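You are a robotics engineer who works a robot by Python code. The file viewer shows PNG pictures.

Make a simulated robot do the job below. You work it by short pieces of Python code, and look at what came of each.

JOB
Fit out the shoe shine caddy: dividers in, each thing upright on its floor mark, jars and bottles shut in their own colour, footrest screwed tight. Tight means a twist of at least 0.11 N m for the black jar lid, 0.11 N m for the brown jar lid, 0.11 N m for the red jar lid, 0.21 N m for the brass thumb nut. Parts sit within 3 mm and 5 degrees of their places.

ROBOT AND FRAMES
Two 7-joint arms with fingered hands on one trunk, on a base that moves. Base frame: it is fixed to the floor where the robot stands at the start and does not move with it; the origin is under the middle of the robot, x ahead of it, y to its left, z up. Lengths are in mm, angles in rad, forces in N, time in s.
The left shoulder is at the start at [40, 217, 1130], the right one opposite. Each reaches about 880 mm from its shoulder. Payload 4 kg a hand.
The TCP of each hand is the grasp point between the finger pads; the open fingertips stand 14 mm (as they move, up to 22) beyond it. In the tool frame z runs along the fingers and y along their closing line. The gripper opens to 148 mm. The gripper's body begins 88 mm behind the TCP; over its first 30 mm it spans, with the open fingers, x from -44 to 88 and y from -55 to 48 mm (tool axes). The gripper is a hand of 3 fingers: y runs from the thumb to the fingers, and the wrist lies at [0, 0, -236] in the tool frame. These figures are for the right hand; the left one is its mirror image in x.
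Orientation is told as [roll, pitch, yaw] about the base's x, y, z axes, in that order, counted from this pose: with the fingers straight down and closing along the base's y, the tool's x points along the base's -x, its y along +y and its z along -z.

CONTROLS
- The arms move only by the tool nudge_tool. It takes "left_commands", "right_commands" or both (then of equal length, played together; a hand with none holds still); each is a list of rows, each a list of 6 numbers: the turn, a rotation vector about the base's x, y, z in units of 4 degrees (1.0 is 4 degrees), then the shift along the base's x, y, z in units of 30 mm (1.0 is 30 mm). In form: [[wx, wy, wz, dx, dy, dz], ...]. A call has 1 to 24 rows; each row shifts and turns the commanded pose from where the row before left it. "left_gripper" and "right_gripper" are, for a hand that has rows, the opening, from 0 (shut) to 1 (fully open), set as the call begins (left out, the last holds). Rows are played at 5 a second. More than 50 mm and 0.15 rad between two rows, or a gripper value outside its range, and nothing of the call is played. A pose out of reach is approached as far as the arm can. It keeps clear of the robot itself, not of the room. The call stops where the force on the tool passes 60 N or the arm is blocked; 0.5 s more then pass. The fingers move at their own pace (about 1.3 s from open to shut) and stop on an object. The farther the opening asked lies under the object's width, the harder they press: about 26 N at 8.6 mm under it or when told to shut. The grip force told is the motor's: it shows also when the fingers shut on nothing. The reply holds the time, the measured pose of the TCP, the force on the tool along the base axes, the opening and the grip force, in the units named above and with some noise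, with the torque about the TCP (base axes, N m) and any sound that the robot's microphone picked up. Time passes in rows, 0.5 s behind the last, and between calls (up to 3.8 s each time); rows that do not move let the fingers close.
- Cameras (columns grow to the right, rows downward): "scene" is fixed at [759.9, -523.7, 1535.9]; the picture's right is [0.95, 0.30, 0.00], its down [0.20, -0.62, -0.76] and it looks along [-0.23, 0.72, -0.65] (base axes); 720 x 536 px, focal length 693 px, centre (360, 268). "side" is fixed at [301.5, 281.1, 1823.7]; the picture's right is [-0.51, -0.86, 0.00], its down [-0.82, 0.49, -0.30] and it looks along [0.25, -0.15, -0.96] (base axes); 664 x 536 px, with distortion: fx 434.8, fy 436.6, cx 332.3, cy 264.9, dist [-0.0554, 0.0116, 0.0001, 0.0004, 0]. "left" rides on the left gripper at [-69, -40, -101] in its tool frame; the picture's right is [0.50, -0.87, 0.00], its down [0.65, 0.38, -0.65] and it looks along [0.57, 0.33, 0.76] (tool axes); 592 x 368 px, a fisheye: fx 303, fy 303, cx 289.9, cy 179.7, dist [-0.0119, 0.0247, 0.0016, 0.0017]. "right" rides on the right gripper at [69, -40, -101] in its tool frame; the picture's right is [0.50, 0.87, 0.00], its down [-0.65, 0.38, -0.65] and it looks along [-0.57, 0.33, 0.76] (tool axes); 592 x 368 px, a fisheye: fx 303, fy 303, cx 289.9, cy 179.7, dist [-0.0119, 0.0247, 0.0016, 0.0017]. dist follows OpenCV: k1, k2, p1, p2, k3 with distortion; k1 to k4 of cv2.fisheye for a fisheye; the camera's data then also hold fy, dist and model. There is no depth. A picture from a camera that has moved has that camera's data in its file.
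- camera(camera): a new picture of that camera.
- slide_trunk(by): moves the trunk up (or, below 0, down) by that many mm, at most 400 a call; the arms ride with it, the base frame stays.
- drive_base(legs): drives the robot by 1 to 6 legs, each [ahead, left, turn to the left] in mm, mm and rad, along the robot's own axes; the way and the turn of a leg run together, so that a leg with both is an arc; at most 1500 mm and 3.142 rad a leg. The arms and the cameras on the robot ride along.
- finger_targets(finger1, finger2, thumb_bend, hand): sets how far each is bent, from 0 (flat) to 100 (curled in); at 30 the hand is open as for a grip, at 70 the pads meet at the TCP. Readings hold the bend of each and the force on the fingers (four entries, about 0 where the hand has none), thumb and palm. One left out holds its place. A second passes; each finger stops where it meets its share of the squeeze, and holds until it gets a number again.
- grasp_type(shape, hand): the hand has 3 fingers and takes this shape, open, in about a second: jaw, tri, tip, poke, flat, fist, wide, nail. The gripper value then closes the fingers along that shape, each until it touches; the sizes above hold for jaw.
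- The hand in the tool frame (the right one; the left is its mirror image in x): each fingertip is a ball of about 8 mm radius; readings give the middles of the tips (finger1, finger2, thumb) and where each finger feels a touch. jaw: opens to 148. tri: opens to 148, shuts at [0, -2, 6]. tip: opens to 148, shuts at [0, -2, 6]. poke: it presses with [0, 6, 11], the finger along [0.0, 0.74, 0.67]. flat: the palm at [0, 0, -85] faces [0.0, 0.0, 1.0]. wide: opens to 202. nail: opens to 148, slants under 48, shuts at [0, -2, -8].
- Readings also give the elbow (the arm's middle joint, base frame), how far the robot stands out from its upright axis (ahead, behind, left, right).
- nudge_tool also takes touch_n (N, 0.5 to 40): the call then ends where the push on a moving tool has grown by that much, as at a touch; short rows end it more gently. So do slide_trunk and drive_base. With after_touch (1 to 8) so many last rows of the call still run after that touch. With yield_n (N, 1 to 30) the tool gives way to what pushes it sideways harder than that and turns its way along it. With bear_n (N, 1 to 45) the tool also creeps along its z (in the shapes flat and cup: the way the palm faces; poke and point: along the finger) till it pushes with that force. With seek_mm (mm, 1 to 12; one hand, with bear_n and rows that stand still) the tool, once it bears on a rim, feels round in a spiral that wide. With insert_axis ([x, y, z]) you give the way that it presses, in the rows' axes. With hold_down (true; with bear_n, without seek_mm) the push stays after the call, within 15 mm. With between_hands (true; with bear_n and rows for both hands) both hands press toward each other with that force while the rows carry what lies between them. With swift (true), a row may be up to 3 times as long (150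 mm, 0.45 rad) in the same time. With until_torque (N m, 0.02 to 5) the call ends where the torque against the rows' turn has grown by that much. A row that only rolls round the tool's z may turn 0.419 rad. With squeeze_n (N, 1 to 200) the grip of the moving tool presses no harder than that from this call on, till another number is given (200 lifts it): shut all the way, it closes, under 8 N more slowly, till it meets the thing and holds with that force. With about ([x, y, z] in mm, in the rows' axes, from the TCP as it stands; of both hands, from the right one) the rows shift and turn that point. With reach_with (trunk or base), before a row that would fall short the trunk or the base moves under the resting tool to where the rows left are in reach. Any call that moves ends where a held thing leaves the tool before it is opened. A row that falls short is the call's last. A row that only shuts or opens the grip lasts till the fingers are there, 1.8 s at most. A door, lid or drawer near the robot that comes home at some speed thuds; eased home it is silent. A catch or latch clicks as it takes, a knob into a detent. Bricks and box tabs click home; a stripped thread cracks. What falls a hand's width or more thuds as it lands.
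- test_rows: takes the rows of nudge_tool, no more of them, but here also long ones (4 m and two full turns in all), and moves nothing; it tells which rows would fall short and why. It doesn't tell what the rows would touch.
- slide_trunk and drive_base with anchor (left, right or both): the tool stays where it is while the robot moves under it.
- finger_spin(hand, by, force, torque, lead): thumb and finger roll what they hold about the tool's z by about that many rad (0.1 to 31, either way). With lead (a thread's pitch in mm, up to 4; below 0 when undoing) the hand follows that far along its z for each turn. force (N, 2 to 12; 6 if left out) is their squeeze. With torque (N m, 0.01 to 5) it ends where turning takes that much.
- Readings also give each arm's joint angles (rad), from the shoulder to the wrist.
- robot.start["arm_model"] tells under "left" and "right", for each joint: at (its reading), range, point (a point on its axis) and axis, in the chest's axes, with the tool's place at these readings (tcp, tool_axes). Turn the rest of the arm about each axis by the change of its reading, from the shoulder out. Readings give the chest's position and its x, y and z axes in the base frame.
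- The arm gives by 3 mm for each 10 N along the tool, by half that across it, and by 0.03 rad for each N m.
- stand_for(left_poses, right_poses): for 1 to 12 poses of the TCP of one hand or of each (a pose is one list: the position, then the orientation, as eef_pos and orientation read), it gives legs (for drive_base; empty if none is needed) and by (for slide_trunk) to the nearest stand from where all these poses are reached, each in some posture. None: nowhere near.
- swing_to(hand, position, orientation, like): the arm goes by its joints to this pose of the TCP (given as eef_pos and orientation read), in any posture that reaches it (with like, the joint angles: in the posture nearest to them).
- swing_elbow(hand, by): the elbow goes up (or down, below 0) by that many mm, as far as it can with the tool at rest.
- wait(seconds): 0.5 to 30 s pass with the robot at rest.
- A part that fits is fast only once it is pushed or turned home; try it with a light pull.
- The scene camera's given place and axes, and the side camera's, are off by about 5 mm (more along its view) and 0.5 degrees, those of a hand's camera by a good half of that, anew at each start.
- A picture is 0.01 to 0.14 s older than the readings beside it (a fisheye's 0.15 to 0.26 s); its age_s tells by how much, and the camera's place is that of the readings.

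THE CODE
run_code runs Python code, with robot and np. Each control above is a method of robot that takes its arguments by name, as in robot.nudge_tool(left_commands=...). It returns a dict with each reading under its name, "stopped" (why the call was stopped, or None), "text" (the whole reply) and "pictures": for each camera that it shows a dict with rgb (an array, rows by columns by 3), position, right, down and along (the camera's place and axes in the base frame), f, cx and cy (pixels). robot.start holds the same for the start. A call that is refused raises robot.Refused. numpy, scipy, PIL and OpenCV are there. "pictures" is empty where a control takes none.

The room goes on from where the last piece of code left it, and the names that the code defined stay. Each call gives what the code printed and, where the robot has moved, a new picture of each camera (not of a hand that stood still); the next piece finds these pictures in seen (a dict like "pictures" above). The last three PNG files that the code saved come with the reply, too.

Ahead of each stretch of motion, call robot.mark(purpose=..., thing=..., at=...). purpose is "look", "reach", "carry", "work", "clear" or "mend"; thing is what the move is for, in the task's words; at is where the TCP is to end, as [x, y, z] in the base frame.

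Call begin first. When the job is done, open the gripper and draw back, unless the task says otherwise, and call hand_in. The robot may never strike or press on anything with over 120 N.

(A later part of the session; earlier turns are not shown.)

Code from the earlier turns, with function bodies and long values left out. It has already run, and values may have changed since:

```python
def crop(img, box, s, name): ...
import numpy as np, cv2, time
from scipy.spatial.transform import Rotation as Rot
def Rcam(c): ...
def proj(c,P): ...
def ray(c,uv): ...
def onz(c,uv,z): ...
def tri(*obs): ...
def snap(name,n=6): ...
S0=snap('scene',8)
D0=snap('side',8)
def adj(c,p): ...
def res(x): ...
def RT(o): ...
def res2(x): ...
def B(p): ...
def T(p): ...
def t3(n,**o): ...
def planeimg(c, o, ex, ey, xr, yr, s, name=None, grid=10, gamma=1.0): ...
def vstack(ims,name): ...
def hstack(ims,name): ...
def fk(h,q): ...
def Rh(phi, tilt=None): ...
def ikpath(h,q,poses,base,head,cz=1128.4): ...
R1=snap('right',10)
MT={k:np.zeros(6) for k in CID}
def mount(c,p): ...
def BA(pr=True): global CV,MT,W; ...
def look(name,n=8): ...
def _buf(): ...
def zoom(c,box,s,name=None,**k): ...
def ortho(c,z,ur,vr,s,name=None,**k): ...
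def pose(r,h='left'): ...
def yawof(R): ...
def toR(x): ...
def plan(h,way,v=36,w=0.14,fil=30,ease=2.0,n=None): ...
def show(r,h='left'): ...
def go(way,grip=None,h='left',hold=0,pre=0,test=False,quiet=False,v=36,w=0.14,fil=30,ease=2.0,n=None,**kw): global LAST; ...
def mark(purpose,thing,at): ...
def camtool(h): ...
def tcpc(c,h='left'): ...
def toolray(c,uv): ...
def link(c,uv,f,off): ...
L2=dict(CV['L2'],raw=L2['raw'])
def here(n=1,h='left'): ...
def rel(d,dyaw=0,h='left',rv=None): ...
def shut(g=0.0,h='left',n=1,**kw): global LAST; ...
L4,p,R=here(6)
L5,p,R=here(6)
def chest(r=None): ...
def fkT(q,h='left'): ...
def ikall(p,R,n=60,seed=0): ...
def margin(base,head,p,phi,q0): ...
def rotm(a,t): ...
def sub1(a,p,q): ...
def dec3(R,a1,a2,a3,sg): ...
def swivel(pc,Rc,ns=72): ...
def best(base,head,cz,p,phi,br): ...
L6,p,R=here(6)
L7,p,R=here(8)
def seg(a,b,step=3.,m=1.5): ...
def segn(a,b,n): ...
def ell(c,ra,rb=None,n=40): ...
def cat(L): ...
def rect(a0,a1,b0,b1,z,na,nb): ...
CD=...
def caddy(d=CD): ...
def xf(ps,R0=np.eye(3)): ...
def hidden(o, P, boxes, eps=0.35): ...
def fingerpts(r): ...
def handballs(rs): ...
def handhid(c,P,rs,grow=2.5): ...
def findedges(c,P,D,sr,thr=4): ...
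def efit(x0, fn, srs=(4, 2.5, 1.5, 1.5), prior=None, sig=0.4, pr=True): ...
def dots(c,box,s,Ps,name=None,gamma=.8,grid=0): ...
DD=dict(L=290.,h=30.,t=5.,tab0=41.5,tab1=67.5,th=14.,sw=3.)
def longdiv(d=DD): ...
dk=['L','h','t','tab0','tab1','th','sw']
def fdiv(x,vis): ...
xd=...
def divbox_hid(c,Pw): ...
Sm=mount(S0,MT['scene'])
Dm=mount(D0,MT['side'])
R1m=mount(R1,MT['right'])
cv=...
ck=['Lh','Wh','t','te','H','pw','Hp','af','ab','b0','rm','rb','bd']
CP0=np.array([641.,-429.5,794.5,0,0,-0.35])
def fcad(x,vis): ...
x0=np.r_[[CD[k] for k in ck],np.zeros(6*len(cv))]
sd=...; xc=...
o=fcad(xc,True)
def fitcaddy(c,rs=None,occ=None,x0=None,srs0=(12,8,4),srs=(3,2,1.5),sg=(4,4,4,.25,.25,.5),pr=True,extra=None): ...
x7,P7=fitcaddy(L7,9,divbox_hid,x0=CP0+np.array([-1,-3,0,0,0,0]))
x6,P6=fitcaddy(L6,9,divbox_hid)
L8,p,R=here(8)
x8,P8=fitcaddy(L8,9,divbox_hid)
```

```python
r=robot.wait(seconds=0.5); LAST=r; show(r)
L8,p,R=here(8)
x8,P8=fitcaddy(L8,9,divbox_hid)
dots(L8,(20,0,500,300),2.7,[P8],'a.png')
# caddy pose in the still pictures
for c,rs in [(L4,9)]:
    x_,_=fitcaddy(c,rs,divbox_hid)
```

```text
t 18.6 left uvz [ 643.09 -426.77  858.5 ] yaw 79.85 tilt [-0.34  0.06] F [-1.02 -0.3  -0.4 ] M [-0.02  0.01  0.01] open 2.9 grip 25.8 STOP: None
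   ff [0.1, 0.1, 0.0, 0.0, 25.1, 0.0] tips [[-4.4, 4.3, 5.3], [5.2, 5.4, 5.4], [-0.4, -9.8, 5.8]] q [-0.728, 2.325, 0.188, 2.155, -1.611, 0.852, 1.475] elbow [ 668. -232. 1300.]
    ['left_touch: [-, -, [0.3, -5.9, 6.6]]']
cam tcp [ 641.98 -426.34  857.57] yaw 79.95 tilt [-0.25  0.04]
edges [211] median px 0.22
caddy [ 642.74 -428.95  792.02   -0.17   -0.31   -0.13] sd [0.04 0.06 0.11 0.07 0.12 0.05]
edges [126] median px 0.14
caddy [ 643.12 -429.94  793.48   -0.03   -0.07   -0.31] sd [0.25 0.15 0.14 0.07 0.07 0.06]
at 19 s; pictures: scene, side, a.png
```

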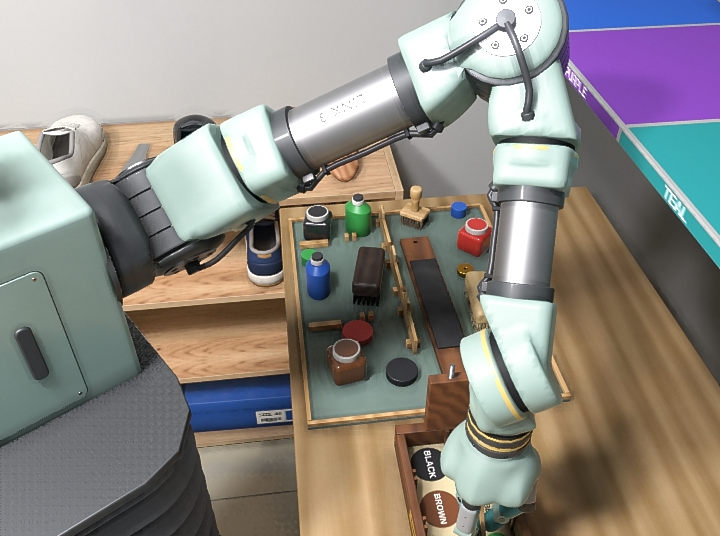

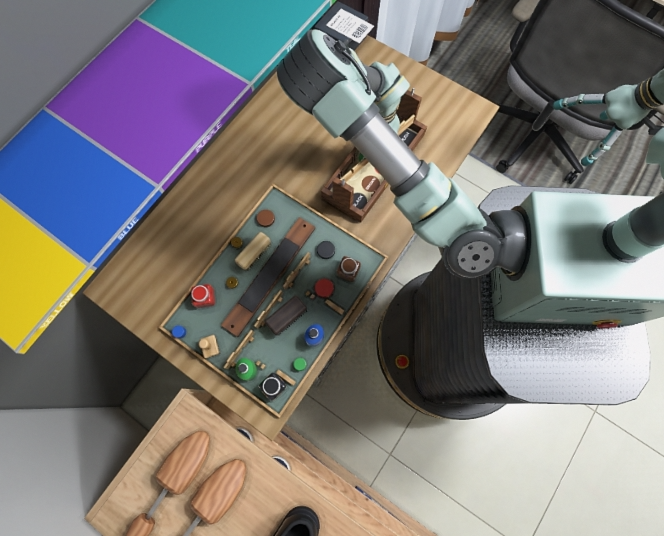

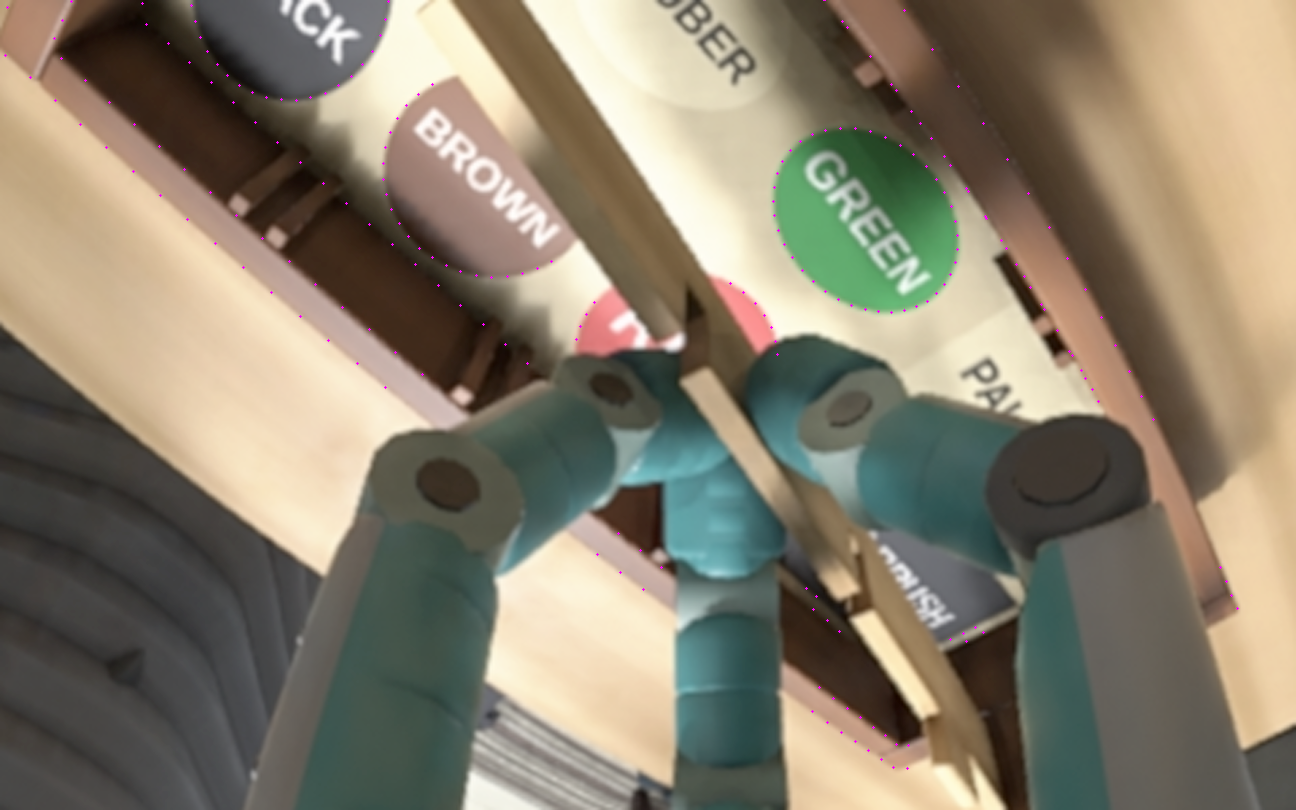

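```python
_caddy0=caddy
CD.update(t=8.3,rw=4.,rd=4.,Hr=27.,gw=3.1,g=6.,gb=87.)
def caddy(d=CD):
    (P,D),bx=_caddy0(d); E=[(P,D)]
    for s in (1,-1):
        for e in (1,-1):
            for i in range(3):
                b=d['gb']-i*d['pit']; a0,a1,b0,b1=s*d['Wh'],s*(d['Wh']-d['rd']),b+e*d['gw'],b+e*(d['gw']+d['rw'])
                E+=[segn((a0,b0,d['Hr']),(a1,b0,d['Hr']),2),segn((a0,b1,d['Hr']),(a1,b1,d['Hr']),2),segn((a1,b0,d['Hr']),(a1,b1,d['Hr']),2)]
                bx.append(((a0,b0,0),(a1,b1,d['Hr'])))
            a0,a1,b0,b1=d['g']+e*d['gw'],d['g']+e*(d['gw']+d['rw']),s*d['Lh'],s*(d['Lh']-d['rd'])
            E+=[segn((a0,b0,d['Hr']),(a0,b1,d['Hr']),2),segn((a1,b0,d['Hr']),(a1,b1,d['Hr']),2),segn((a0,b1,d['Hr']),(a1,b1,d['Hr']),2),segn((a0,b1,0),(a0,b1,d['Hr']),5),segn((a1,b1,0),(a1,b1,d['Hr']),5)]
            bx.append(((a0,b0,0),(a1,b1,d['Hr'])))
    return cat(E),bx
cv=[(L8,9,True),(L6,9,True),(L5,9,True),(L4,9,True),(mount(L2['raw'],MT['left'])|{'raw':L2['raw']},22,False),(Sm,None,False),(Dm,None,False),(R1m,None,False)]
ck=['Lh','Wh','t','te','H','pw','Hp','af','ab','b0','rm','rb','bd','rw','rd','Hr','gw','g','gb']; nk=len(ck)
def fcad(x,vis):
    d=dict(CD,**dict(zip(ck,x[:nk]))); (P,D),bx=caddy(d); out=[]
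    for j,(c,rs,dv) in enumerate(cv):
        o,Rd=xf(CP0+x[nk+6*j:nk+6+6*j]); Pw=o+P@Rd.T; v=None
        if vis:
            v=~hidden(Rd.T@(T(c['position'])-o),P,bx)
            if rs: v&=~handhid(c,Pw,rs)
            if dv: v&=~divbox_hid(c,Pw)
            if c is R1m: v&=proj(c,B(Pw))[:,0]<460
        out.append((c,Pw,D@Rd.T,v))
    return out
pv=xc[13:].reshape(-1,6)
x0=np.r_[[CD[k] for k in ck],x8-CP0,x6-CP0,pv[2],x_-CP0,pv[3],pv[4],pv[5],pv[6]]
xc2,sd=efit(x0,fcad,srs=(3,2.5,1.5,1.5),prior=lambda x:np.r_[(x[:nk]-x0[:nk])/1.5,(x[nk:].reshape(-1,6)/np.array([3,3,3,.3,.3,.5])).ravel()])
print({k:round(float(v),2) for k,v in zip(ck,xc2[:nk])}); print(xc2[nk:].reshape(-1,6)+CP0)
o=fcad(xc2,True)
vstack([dots(L8,(20,0,500,300),2.7,[o[0][1][o[0][3]]]),dots(Sm,(385,410,545,500),6,[o[5][1][o[5][3]]])],'a.png')
```

```text
edges [248, 379, 198, 143, 222, 366, 595, 568] median px 0.15
{'Lh': 145.84, 'Wh': 52.82, 't': 9.05, 'te': 13.53, 'H': 29.37, 'pw': 25.46, 'Hp': 119.18, 'af': -24.47, 'ab': 30.64, 'b0': 117.75, 'rm': 23.93, 'rb': 18.01, 'bd': -145.84, 'rw': 3.9, 'rd': 4.08, 'Hr': 29.3, 'gw': 3.13, 'g': 6.0, 'gb': 87.12}
[[ 642.5  -429.38  791.36   -0.01   -0.31   -0.27]
 [ 643.79 -432.03  792.61   -0.16   -0.04   -0.45]
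 [ 643.46 -431.59  796.35   -0.13    0.02   -0.2 ]
 [ 642.86 -430.45  793.15   -0.05   -0.2    -0.22]
 [ 642.52 -429.65  794.39   -0.11   -0.18   -0.31]
 [ 642.41 -427.9   791.28   -0.05   -0.08   -0.44]
 [ 642.22 -431.05  790.47   -0.07    0.02   -0.36]
 [ 643.33 -429.12  793.35   -0.05   -0.11   -0.4 ]]
at 19 s; pictures: a.png
```

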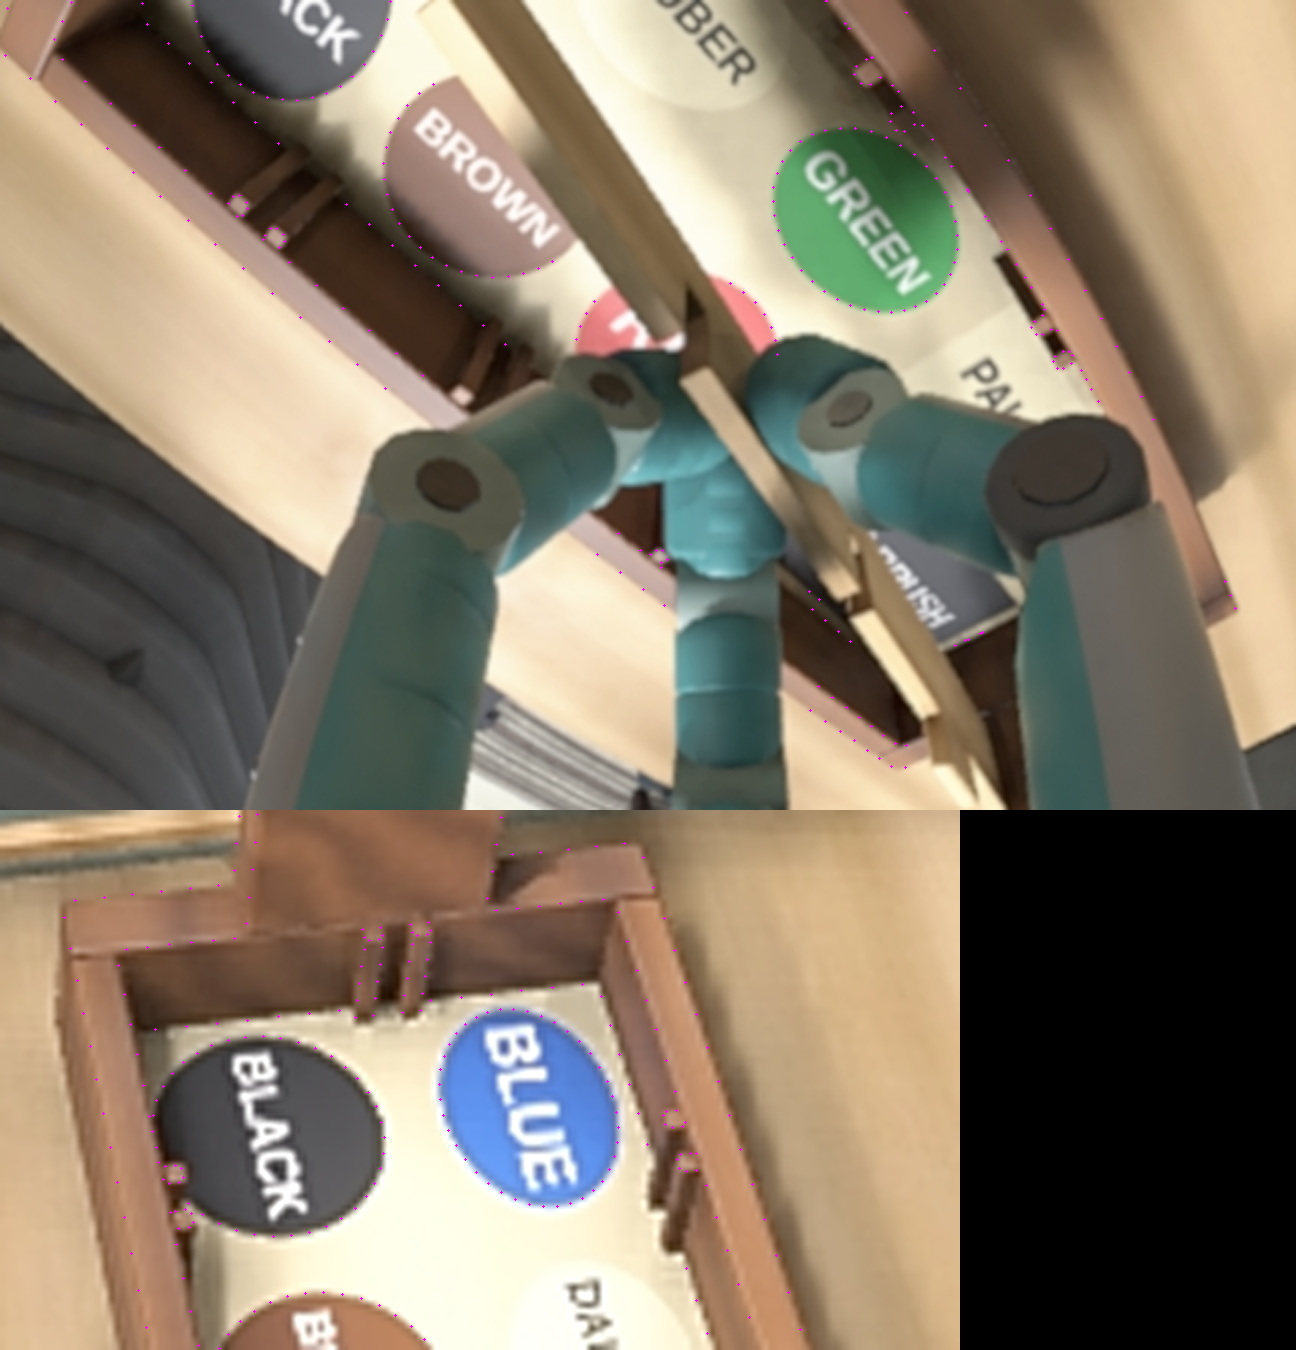

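```python
CD.update({k:float(v) for k,v in zip(ck,xc2[:nk])}); CD['bd']=-141.3
CP0=np.array([642.6,-429.6,792.5,0,0,-0.35])
DD.update(dict(zip(dk,xd[6:13])))
def fitobj(cs,model,x0,rs,srs=(3,2,1.5),sg=(3,3,3,3,1,2),grow=1.0,pr=True):
    # pose of a held thing in the tool frame
    (P,D),bx=model; x0=np.array(x0,float)
    def f(x,vis):
        o,Rd=xf(x); out=[]
        for c in cs:
            p,R=tcpc(c); oo=p+R@o; RR=R@Rd; Pw=oo+P@RR.T; v=None
            if vis: v=~hidden(RR.T@(T(c['position'])-oo),P,bx)&~handhid(c,Pw,rs,grow)
            out.append((c,Pw,D@RR.T,v))
        return out
    x,sd=efit(x0,f,srs=srs,prior=lambda x:(x-x0)/np.array(sg),pr=pr); o=f(x,True)[-1]
    if pr: print('held',x,'sd',sd)
    return x,o[1][o[3]]
xh,Ph=fitobj([L6,L8],longdiv(DD),xd[:6],9)
x8,P8=fitcaddy(L8,9,divbox_hid,srs0=None,x0=x8)
def incaddy(c,xcad,xh,pts):
    p,R=tcpc(c); o,Rd=xf(xh); oc,Rc=xf(xcad); return (p+(o+np.array(pts,float)@Rd.T)@R.T-oc)@Rc
def correction(c,xcad,xh,anchor,target,Rtarget):
    # tool move that puts the held thing's anchor at target (caddy frame) with axes Rtarget (caddy frame)
    p,R=tcpc(c); o,Rd=xf(xh); oc,Rc=xf(xcad)
    Rn=Rc@Rtarget@Rd.T; pn=oc+Rc@np.array(target,float)-Rn@(o+Rd@np.array(anchor,float))
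    return pn-p,Rot.from_matrix(Rn@R.T).as_rotvec(degrees=True)
h_=DD['h']; ends=[(-145,0,h_),(0,0,h_),(145,0,h_),(0,0,0)]
print(incaddy(L8,x8,xh,ends))
dp,rv=correction(L8,x8,xh,(0,0,h_),(6,0,CD['Hr']+3),Rh(90)); print(dp,rv)
```

```text
edges [189, 183] median px 0.29
held [ 3.15 -4.23 -0.48 -1.84 -0.44  0.7 ] sd [0.1  0.06 0.17 0.09 0.09 0.03]
edges [249] median px 0.16
caddy [ 642.49 -429.39  791.33    0.01   -0.28   -0.28] sd [0.04 0.04 0.08 0.05 0.09 0.04]
[[  28.63  142.23   38.05]
 [   2.27   -0.35   37.12]
 [ -24.1  -142.93   36.19]
 [   3.43   -0.76   66.69]]
[ 1.98  0.02 -4.98] [-0.65 -2.33 10.46]
at 19 s; pictures: none, as the robot has not moved
```

```python
go([rel(dp,rv=rv)],w=0.04,v=5,hold=2,touch_n=5)
L9,p,R=here(8)
xh,Ph=fitobj([L9],longdiv(DD),xh,9,sg=(.5,.5,.5,.5,.2,.5)); xd[:6]=xh
x9,P9=fitcaddy(L9,9,divbox_hid,srs0=(4,2),x0=x8)
print(incaddy(L9,x9,xh,ends))
dp,rv=correction(L9,x9,xh,(0,0,h_),(6,0,CD['Hr']+3),Rh(90)); print(dp,rv)
dots(L9,(20,0,500,330),2.7,[P9,Ph],'a.png')
zoom(L9,(340,220,420,320),10,'b.png',gamma=.6)
```

```text
t 20.6 left uvz [ 646.1  -425.52  854.2 ] yaw 90.62 tilt [ 2.53 -0.49] F [-0.11 -0.72 -0.1 ] M [-0.04 -0.01 -0.01] open 2.9 grip 26.2 STOP: None
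   ff [0.0, 0.1, 0.0, 0.0, 24.9, 0.0] tips [[-4.4, 4.3, 5.3], [5.2, 5.4, 5.4], [-0.4, -9.8, 5.8]] q [-0.738, 2.339, 0.178, 2.185, -1.716, 0.831, 1.775] elbow [ 668. -237. 1302.]
    ["left joints allow a turn about the tool's z of: [4.712, -1.222]", 'left_touch: [-, -, [0.3, -6.2, 6.4]]']
cam tcp [ 644.81 -425.42  853.38] yaw 90.66 tilt [ 2.49 -0.4 ]
edges [181] median px 0.19
held [ 3.3  -4.04 -0.29 -1.68 -0.41  0.76] sd [0.13 0.08 0.2  0.1  0.1  0.04]
edges [230] median px 0.17
caddy [ 642.87 -427.91  791.77    0.15   -0.1    -0.2 ] sd [0.04 0.04 0.08 0.05 0.1  0.04]
[[   6.19  144.36   32.13]
 [   6.48   -0.64   32.51]
 [   6.77 -145.64   32.88]
 [   6.11   -0.57   62.1 ]]
[-0.11  0.58 -0.14] [ 0.15  0.71 -0.11]
at 21 s; pictures: scene, left, side, a.png, b.png
```

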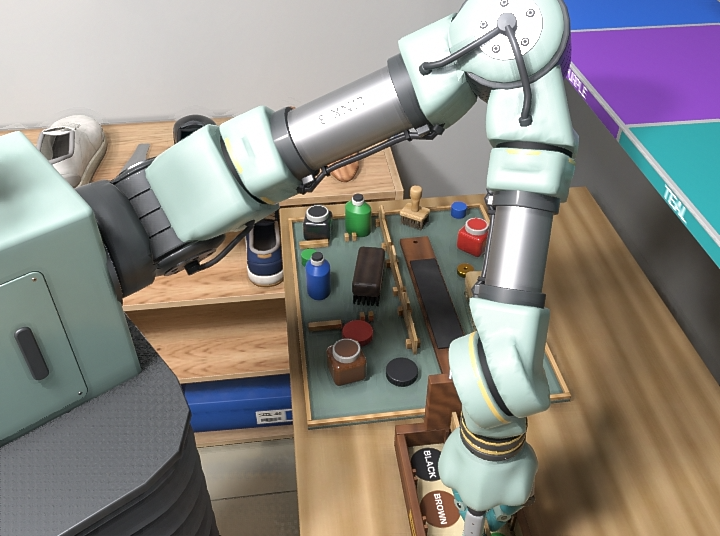

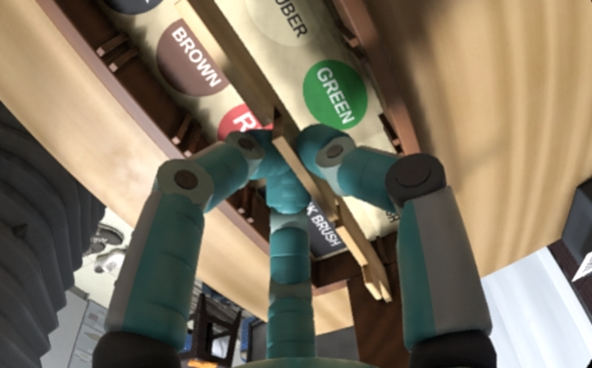

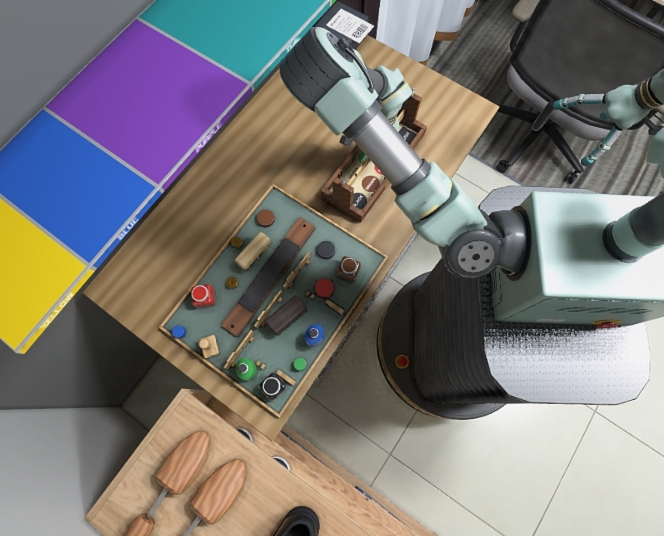

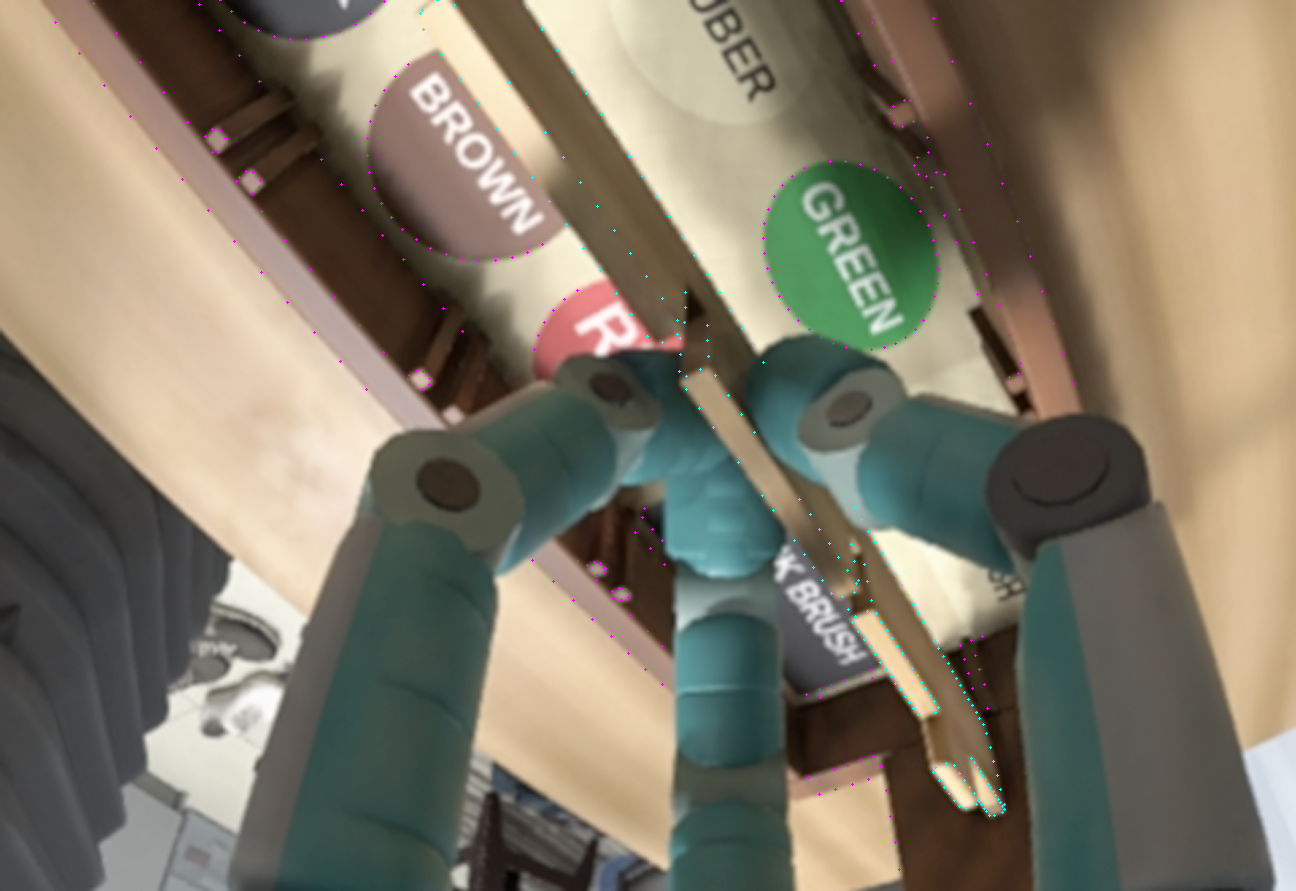

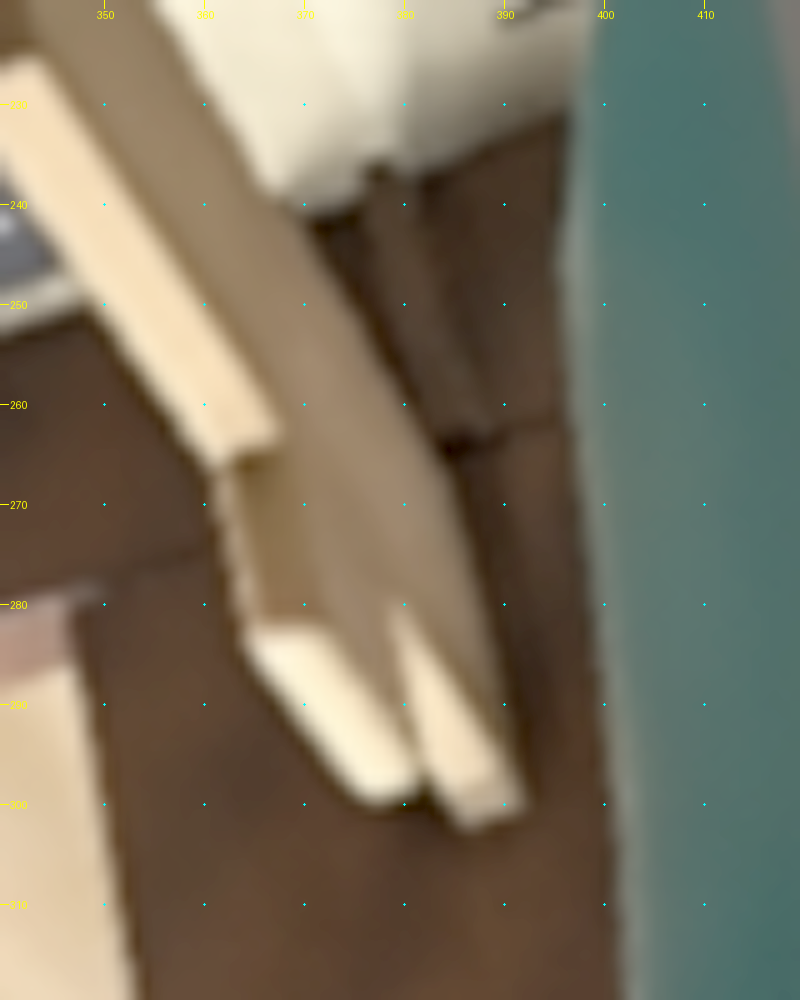

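```python
mark('work','long divider',(645,-425,821))
go([rel((-0.3,0.45,-1),rv=(0.1,0.35,-0.11)),rel((-0.3,0.45,-9),rv=(0.1,0.35,-0.11))],v=2.5,ease=0,fil=0,hold=2,touch_n=3)
L10,p,R=here(6)
xh2,Ph=fitobj([L10],longdiv(DD),xh,9)
x10,P10=fitcaddy(L10,9,divbox_hid,srs0=(4,2),x0=x9)
print(incaddy(L10,x10,xh2,ends))
zoom(L10,(340,220,420,320),8,'b.png',gamma=.6)
```

```text
t 21.9 left uvz [ 645.26 -425.9   849.5 ] yaw 90.51 tilt [ 1.89 -0.38] F [-0.27 -1.75 -0.3 ] M [-0.01  0.04  0.01] open 2.9 grip 26.2 STOP: stopped in row 4 (left hand): the force on the tool changed by as much as was asked; the commanded pose now lies on the row's line, as far along as the tool got
   ff [0.1, 0.0, 0.0, 0.0, 25.1, 0.1] tips [[-4.4, 4.3, 5.3], [5.2, 5.4, 5.4], [-0.4, -9.8, 5.8]] q [-0.749, 2.334, 0.18, 2.176, -1.707, 0.826, 1.761] elbow [ 671. -238. 1295.]
    ["left joints allow a turn about the tool's z of: [4.712, -1.396]", "stopped in row 4 (left hand): the force on the tool changed by as much as was asked; the commanded pose now lies on the row's line, as far along as the tool got", 'left_touch: [-, -, [0.3, -6.1, 6.1]]']
cam tcp [ 644.51 -425.62  850.24] yaw 90.48 tilt [ 1.94 -0.34]
edges [182] median px 0.20
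held [ 3.28 -4.02 -0.37 -1.86 -0.32  1.03] sd [0.15 0.09 0.24 0.1  0.14 0.05]
edges [221] median px 0.17
caddy [ 641.66 -429.    792.76    0.12   -0.16   -0.4 ] sd [0.04 0.04 0.08 0.05 0.11 0.04]
[[   7.35  145.24   28.04]
 [   6.99    0.24   28.39]
 [   6.64 -144.76   28.75]
 [   7.04    0.31   57.99]]
at 22 s; pictures: scene, left, side, b.png
```

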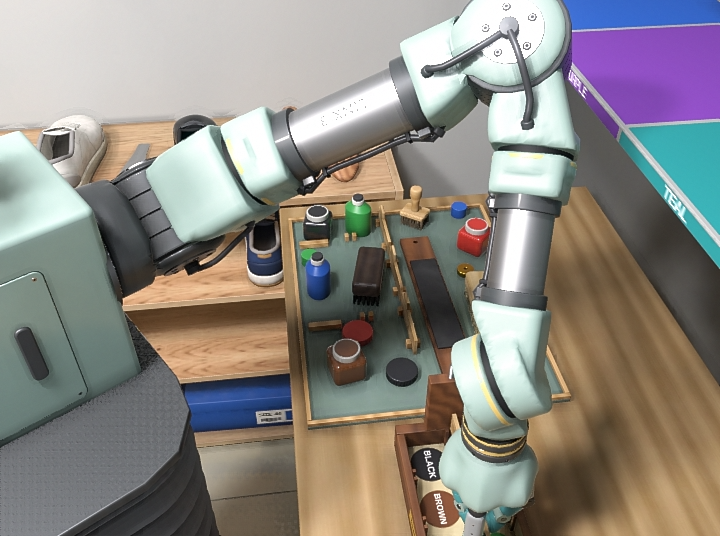

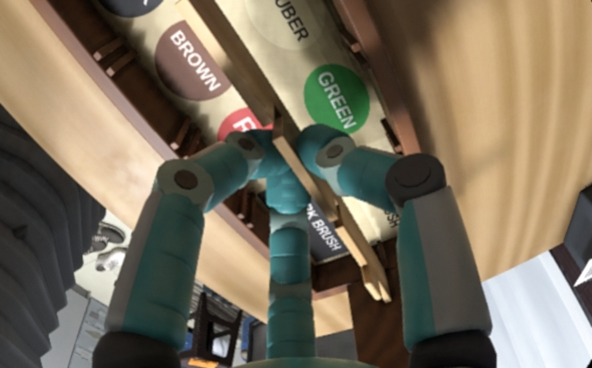

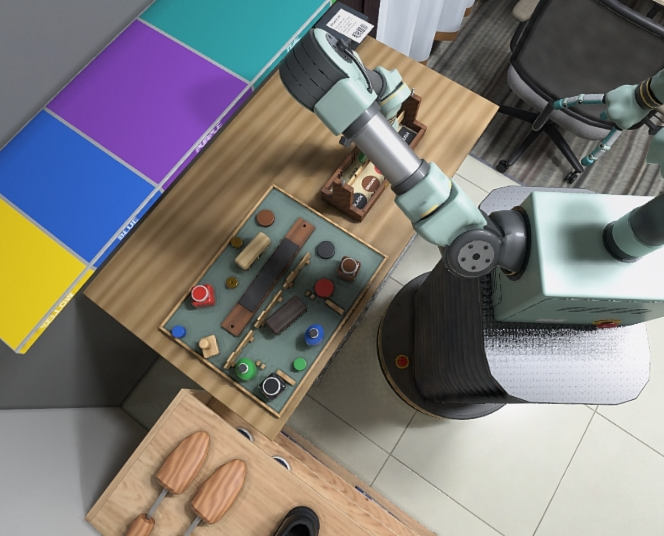

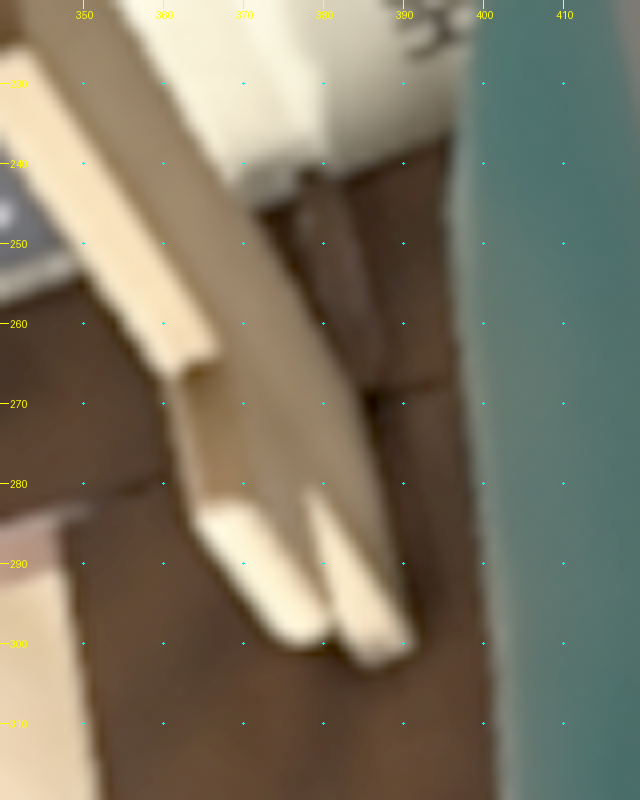

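```python
go([rel((-1.0,-0.1,0.3),rv=(0,0,0.12)),rel((-1.0,-0.1,-7),rv=(0,0,0.12))],v=1.5,ease=0,fil=0,hold=2,touch_n=4)
L11,p,R=here(6)
xh2,Ph=fitobj([L11],longdiv(DD),xh2,9)
x11,P11=fitcaddy(L11,9,divbox_hid,srs0=(4,2),x0=x10)
print(incaddy(L11,x11,xh2,ends))
zoom(L11,(340,220,420,320),8,'b.png',gamma=.6)
```

```text
t 23.6 left uvz [ 643.39 -426.13  842.9 ] yaw 90.62 tilt [ 1.89 -0.38] F [ 0.18 -1.74  0.  ] M [0.05 0.01 0.  ] open 2.9 grip 25.7 STOP: None
   ff [0.0, 0.0, 0.0, 0.0, 25.3, 0.1] tips [[-4.4, 4.3, 5.3], [5.2, 5.4, 5.4], [-0.4, -9.8, 5.8]] q [-0.775, 2.337, 0.187, 2.176, -1.731, 0.813, 1.794] elbow [ 673. -240. 1293.]
    ["left joints allow a turn about the tool's z of: [4.712, -1.222]", 'left_touch: [-, -, [0.5, -6.2, 6.2]]']
cam tcp [ 643.62 -426.36  842.  ] yaw 90.53 tilt [ 1.93 -0.3 ]
edges [184] median px 0.17
held [ 3.93 -4.02 -0.17 -1.65 -2.95  0.92] sd [0.09 0.07 0.17 0.1  0.11 0.04]
edges [207] median px 0.20
caddy [ 642.47 -429.26  791.6     0.11   -0.13   -0.37] sd [0.04 0.05 0.08 0.05 0.12 0.04]
[[   5.31  145.3    27.56]
 [   5.37    0.44   21.16]
 [   5.44 -144.42   14.76]
 [   5.31   -0.87   50.72]]
at 24 s; pictures: scene, left, side, b.png
```

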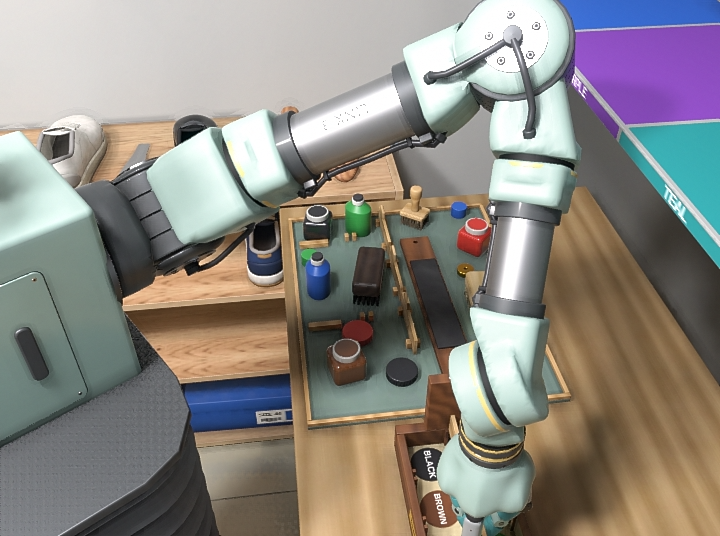

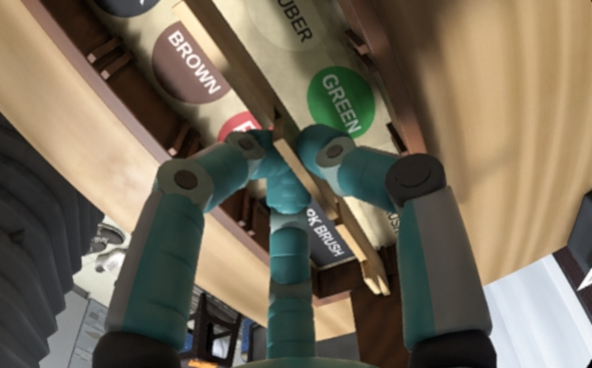

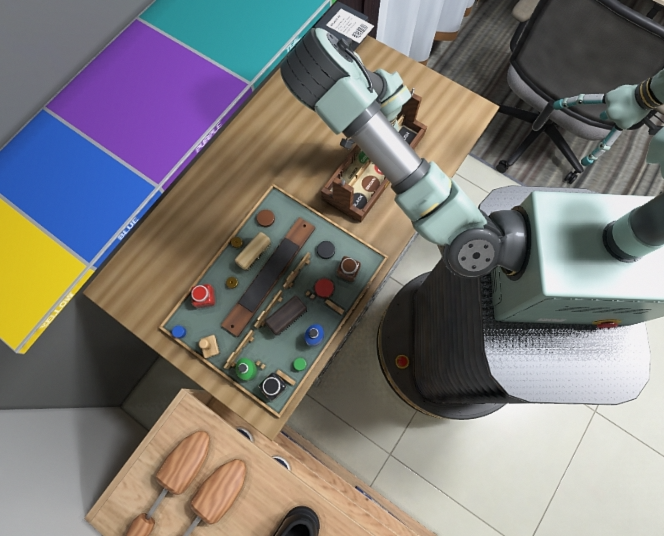

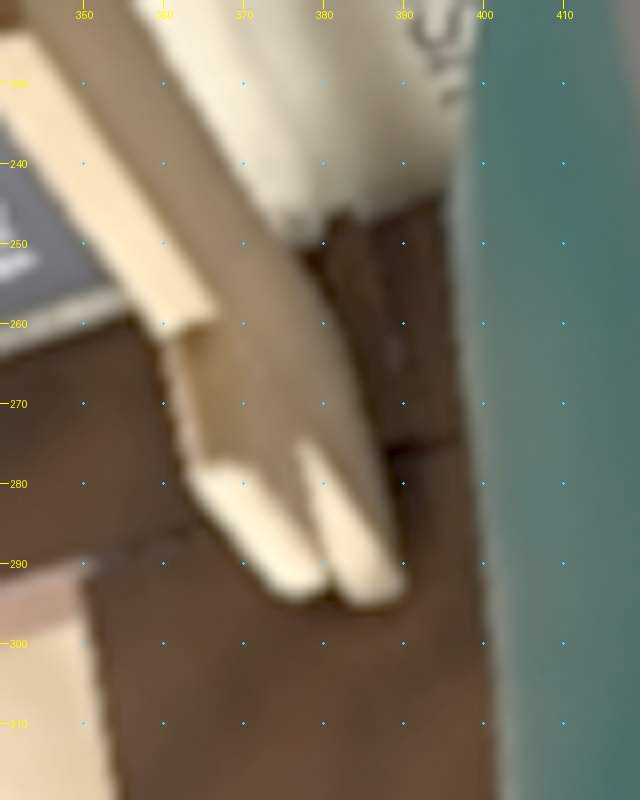

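```python
S11=look('scene',12); D11=look('side',12); R11=look('right',8)
(Pd,Dd),bxd=longdiv(DD)
oc,Rc=xf(xc2[nk+30:nk+36]+CP0); Pw=incaddy(L11,x11,xh2,Pd)@Rc.T+oc
oc,Rc=xf(xc2[nk+36:nk+42]+CP0); Pw2=incaddy(L11,x11,xh2,Pd)@Rc.T+oc
hstack([zoom(S11,(425,395,475,460),12,gamma=.6),dots(S11,(425,395,475,460),12,[Pw],gamma=.6)],'a.png')
hstack([zoom(D11,(325,150,385,205),11,gamma=.6),dots(D11,(325,150,385,205),11,[Pw2],gamma=.6)],'b.png')
```

```text
at 24 s; pictures: a.png, b.png
```

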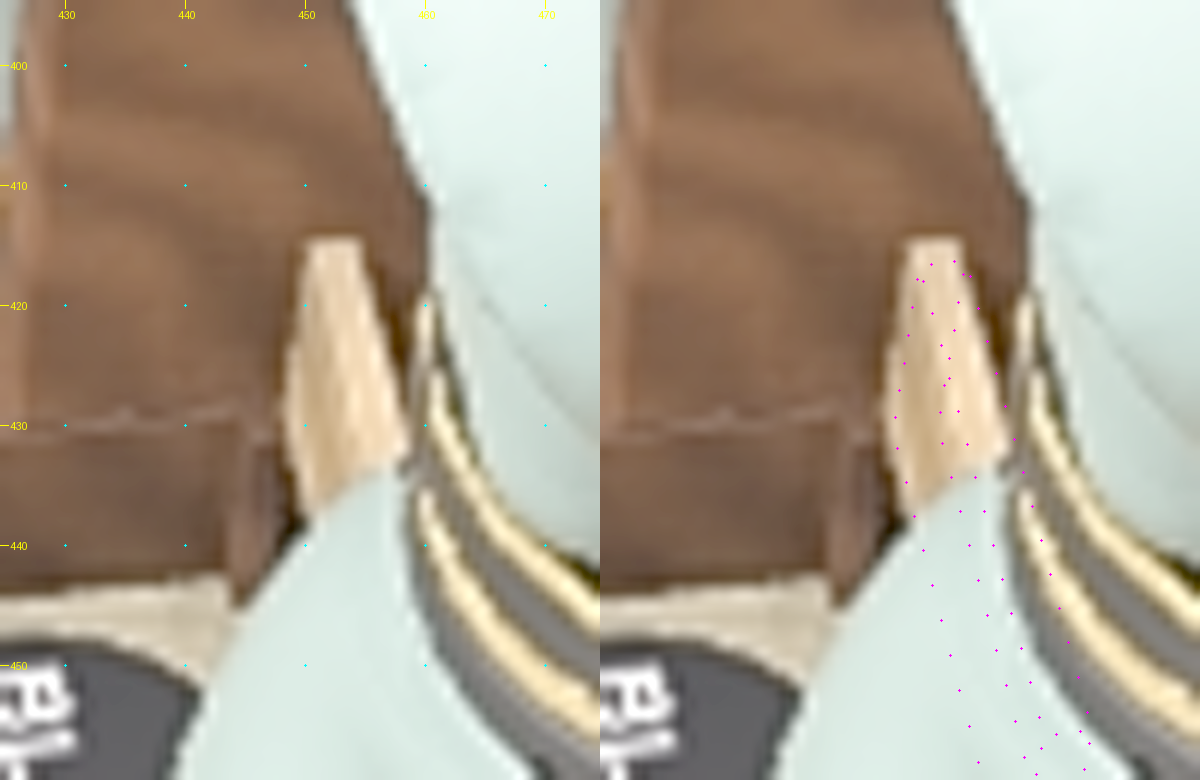

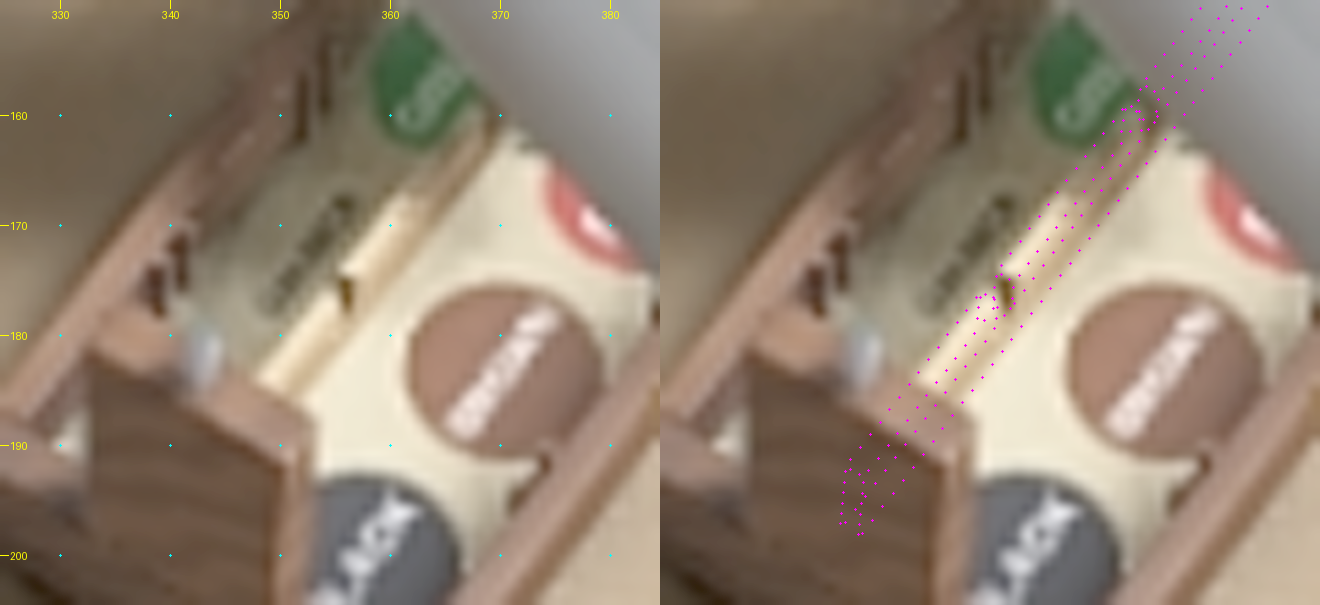

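```python
go([rel((0.25,-0.5,0)),rel((0.25,-0.7,-0.5),rv=(-2.4,0,0))],v=1.0,w=0.012,ease=0,fil=0,hold=2,touch_n=5)
L12,p,R=here(6)
xh2,Ph=fitobj([L12],longdiv(DD),xh2,9); xd[:6]=xh2
x12,P12=fitcaddy(L12,9,divbox_hid,srs0=(4,2),x0=x11)
print(incaddy(L12,x12,xh2,ends))
S12=look('scene',8)
hstack([zoom(S11,(425,395,475,460),10,gamma=.6),zoom(S12,(425,395,475,460),10,gamma=.6)],'a.png')
```

```text
t 25.4 left uvz [ 644.41 -425.84  841.5 ] yaw 90.57 tilt [ 1.92 -2.56] F [ 0.74  0.65 -0.6 ] M [-0.   -0.01  0.01] open 2.9 grip 25.6 STOP: None
   ff [0.0, 0.1, 0.0, 0.0, 25.3, 0.0] tips [[-4.4, 4.3, 5.3], [5.2, 5.4, 5.4], [-0.4, -9.8, 5.8]] q [-0.761, 2.307, 0.173, 2.197, -1.78, 0.789, 1.831] elbow [ 673. -230. 1287.]
    ["left joints allow a turn about the tool's z of: [4.887, -1.222]", 'left_touch: [-, -, [0.1, -5.5, 6.1]]']
cam tcp [ 644.58 -425.76  841.6 ] yaw 90.58 tilt [ 2.03 -2.57]
edges [188] median px 0.19
held [ 3.49 -4.05 -0.27 -1.63 -1.53  0.88] sd [0.12 0.08 0.2  0.1  0.12 0.04]
edges [212] median px 0.17
caddy [ 643.53 -429.44  791.26    0.09   -0.2    -0.28] sd [0.04 0.05 0.08 0.05 0.11 0.04]
[[   5.38  144.75   18.44]
 [   5.41   -0.23   21.31]
 [   5.43 -145.2    24.17]
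 [   5.3     0.36   50.89]]
at 25 s; pictures: scene, side, a.png
```

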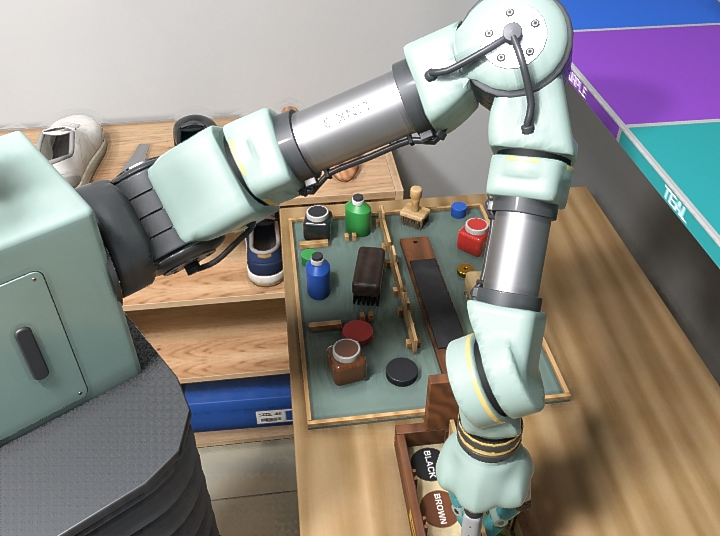

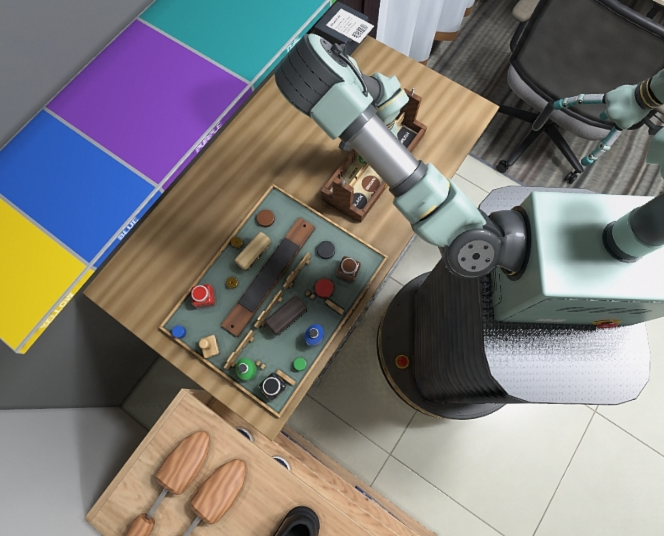

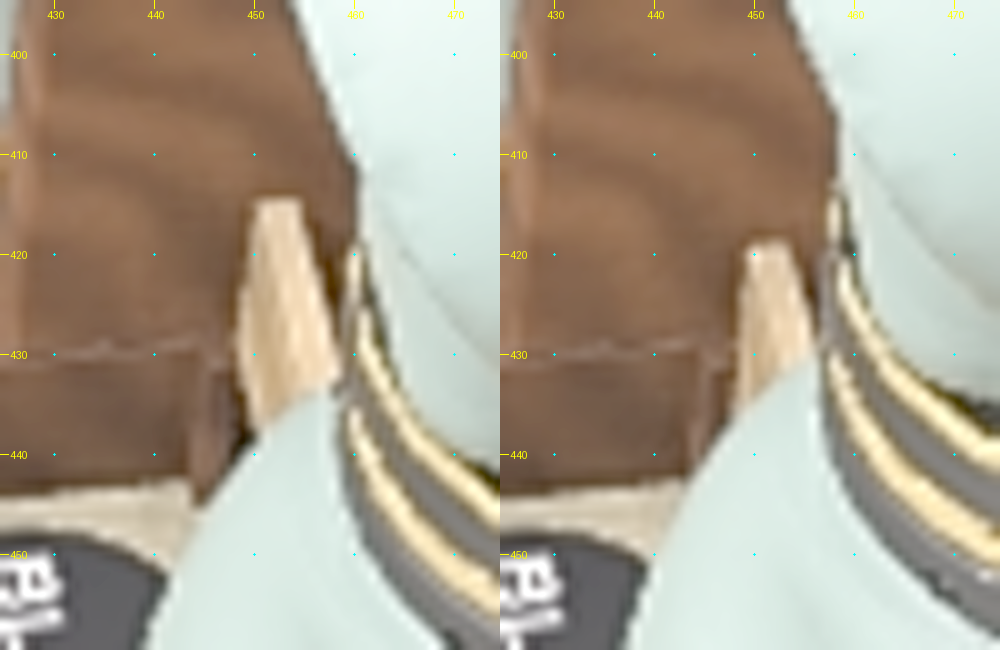

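```python
go([rel((0.2,0,-6),rv=(1.0,0,0)),rel((0.3,0,-25),rv=(1.0,0,0))],v=3.5,ease=0,fil=0,hold=2,touch_n=6)
r=robot.wait(seconds=0.5); LAST=r; show(r)
L13,p,R=here(6)
xh2,Ph=fitobj([L13],longdiv(DD),xh2,9); xd[:6]=xh2
x13,P13=fitcaddy(L13,9,divbox_hid,srs0=(4,2),x0=x12)
print(incaddy(L13,x13,xh2,ends))
dots(L13,(20,0,500,330),2.2,[P13,Ph],'a.png')
```

```text
t 27.8 left uvz [ 644.06 -426.11  820.4 ] yaw 90.45 tilt [ 2.02 -1.47] F [0.07 0.85 1.2 ] M [-0.02  0.01 -0.01] open 3.3 grip 26.3 STOP: stopped in row 9 (left hand): the force on the tool changed by as much as was asked; the commanded pose now lies on the row's line, as far along as the tool got
   ff [0.0, 0.0, 0.0, 0.0, 25.9, 0.0] tips [[-4.4, 4.3, 5.3], [5.2, 5.4, 5.4], [-0.4, -9.8, 5.8]] q [-0.843, 2.32, 0.194, 2.173, -1.827, 0.766, 1.88] elbow [ 681. -245. 1275.]
    ["left joints allow a turn about the tool's z of: [4.887, -1.222]", "stopped in row 9 (left hand): the force on the tool changed by as much as was asked; the commanded pose now lies on the row's line, as far along as the tool got", 'left_touch: [-, -, [0.5, -5.7, 6.4]]']
t 28.3 left uvz [ 643.97 -426.07  820.4 ] yaw 90.45 tilt [ 2.02 -1.47] F [-0.3  -0.41  1.4 ] M [0.01 0.02 0.03] open 3.3 grip 26.1 STOP: None
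   ff [0.0, 0.1, 0.0, 0.0, 25.8, 0.1] tips [[-4.4, 4.3, 5.3], [5.2, 5.4, 5.4], [-0.4, -9.8, 5.8]] q [-0.843, 2.32, 0.194, 2.173, -1.827, 0.766, 1.88] elbow [ 681. -245. 1275.]
    ['left_touch: [-, -, [0.4, -6.2, 5.7]]']
cam tcp [ 643.78 -426.68  820.24] yaw 90.53 tilt [ 1.98 -1.64]
edges [179] median px 0.19
held [ 3.5  -4.02 -0.48 -1.48 -1.42  0.88] sd [0.12 0.08 0.21 0.15 0.12 0.04]
edges [196] median px 0.19
caddy [ 642.35 -429.67  791.91    0.01   -0.18   -0.29] sd [0.04 0.05 0.08 0.04 0.11 0.04]
[[   5.8   144.47   -1.13]
 [   5.73   -0.53   -0.56]
 [   5.66 -145.53    0.01]
 [   5.56   -0.41   29.03]]
at 28 s; pictures: scene, left, side, a.png
```

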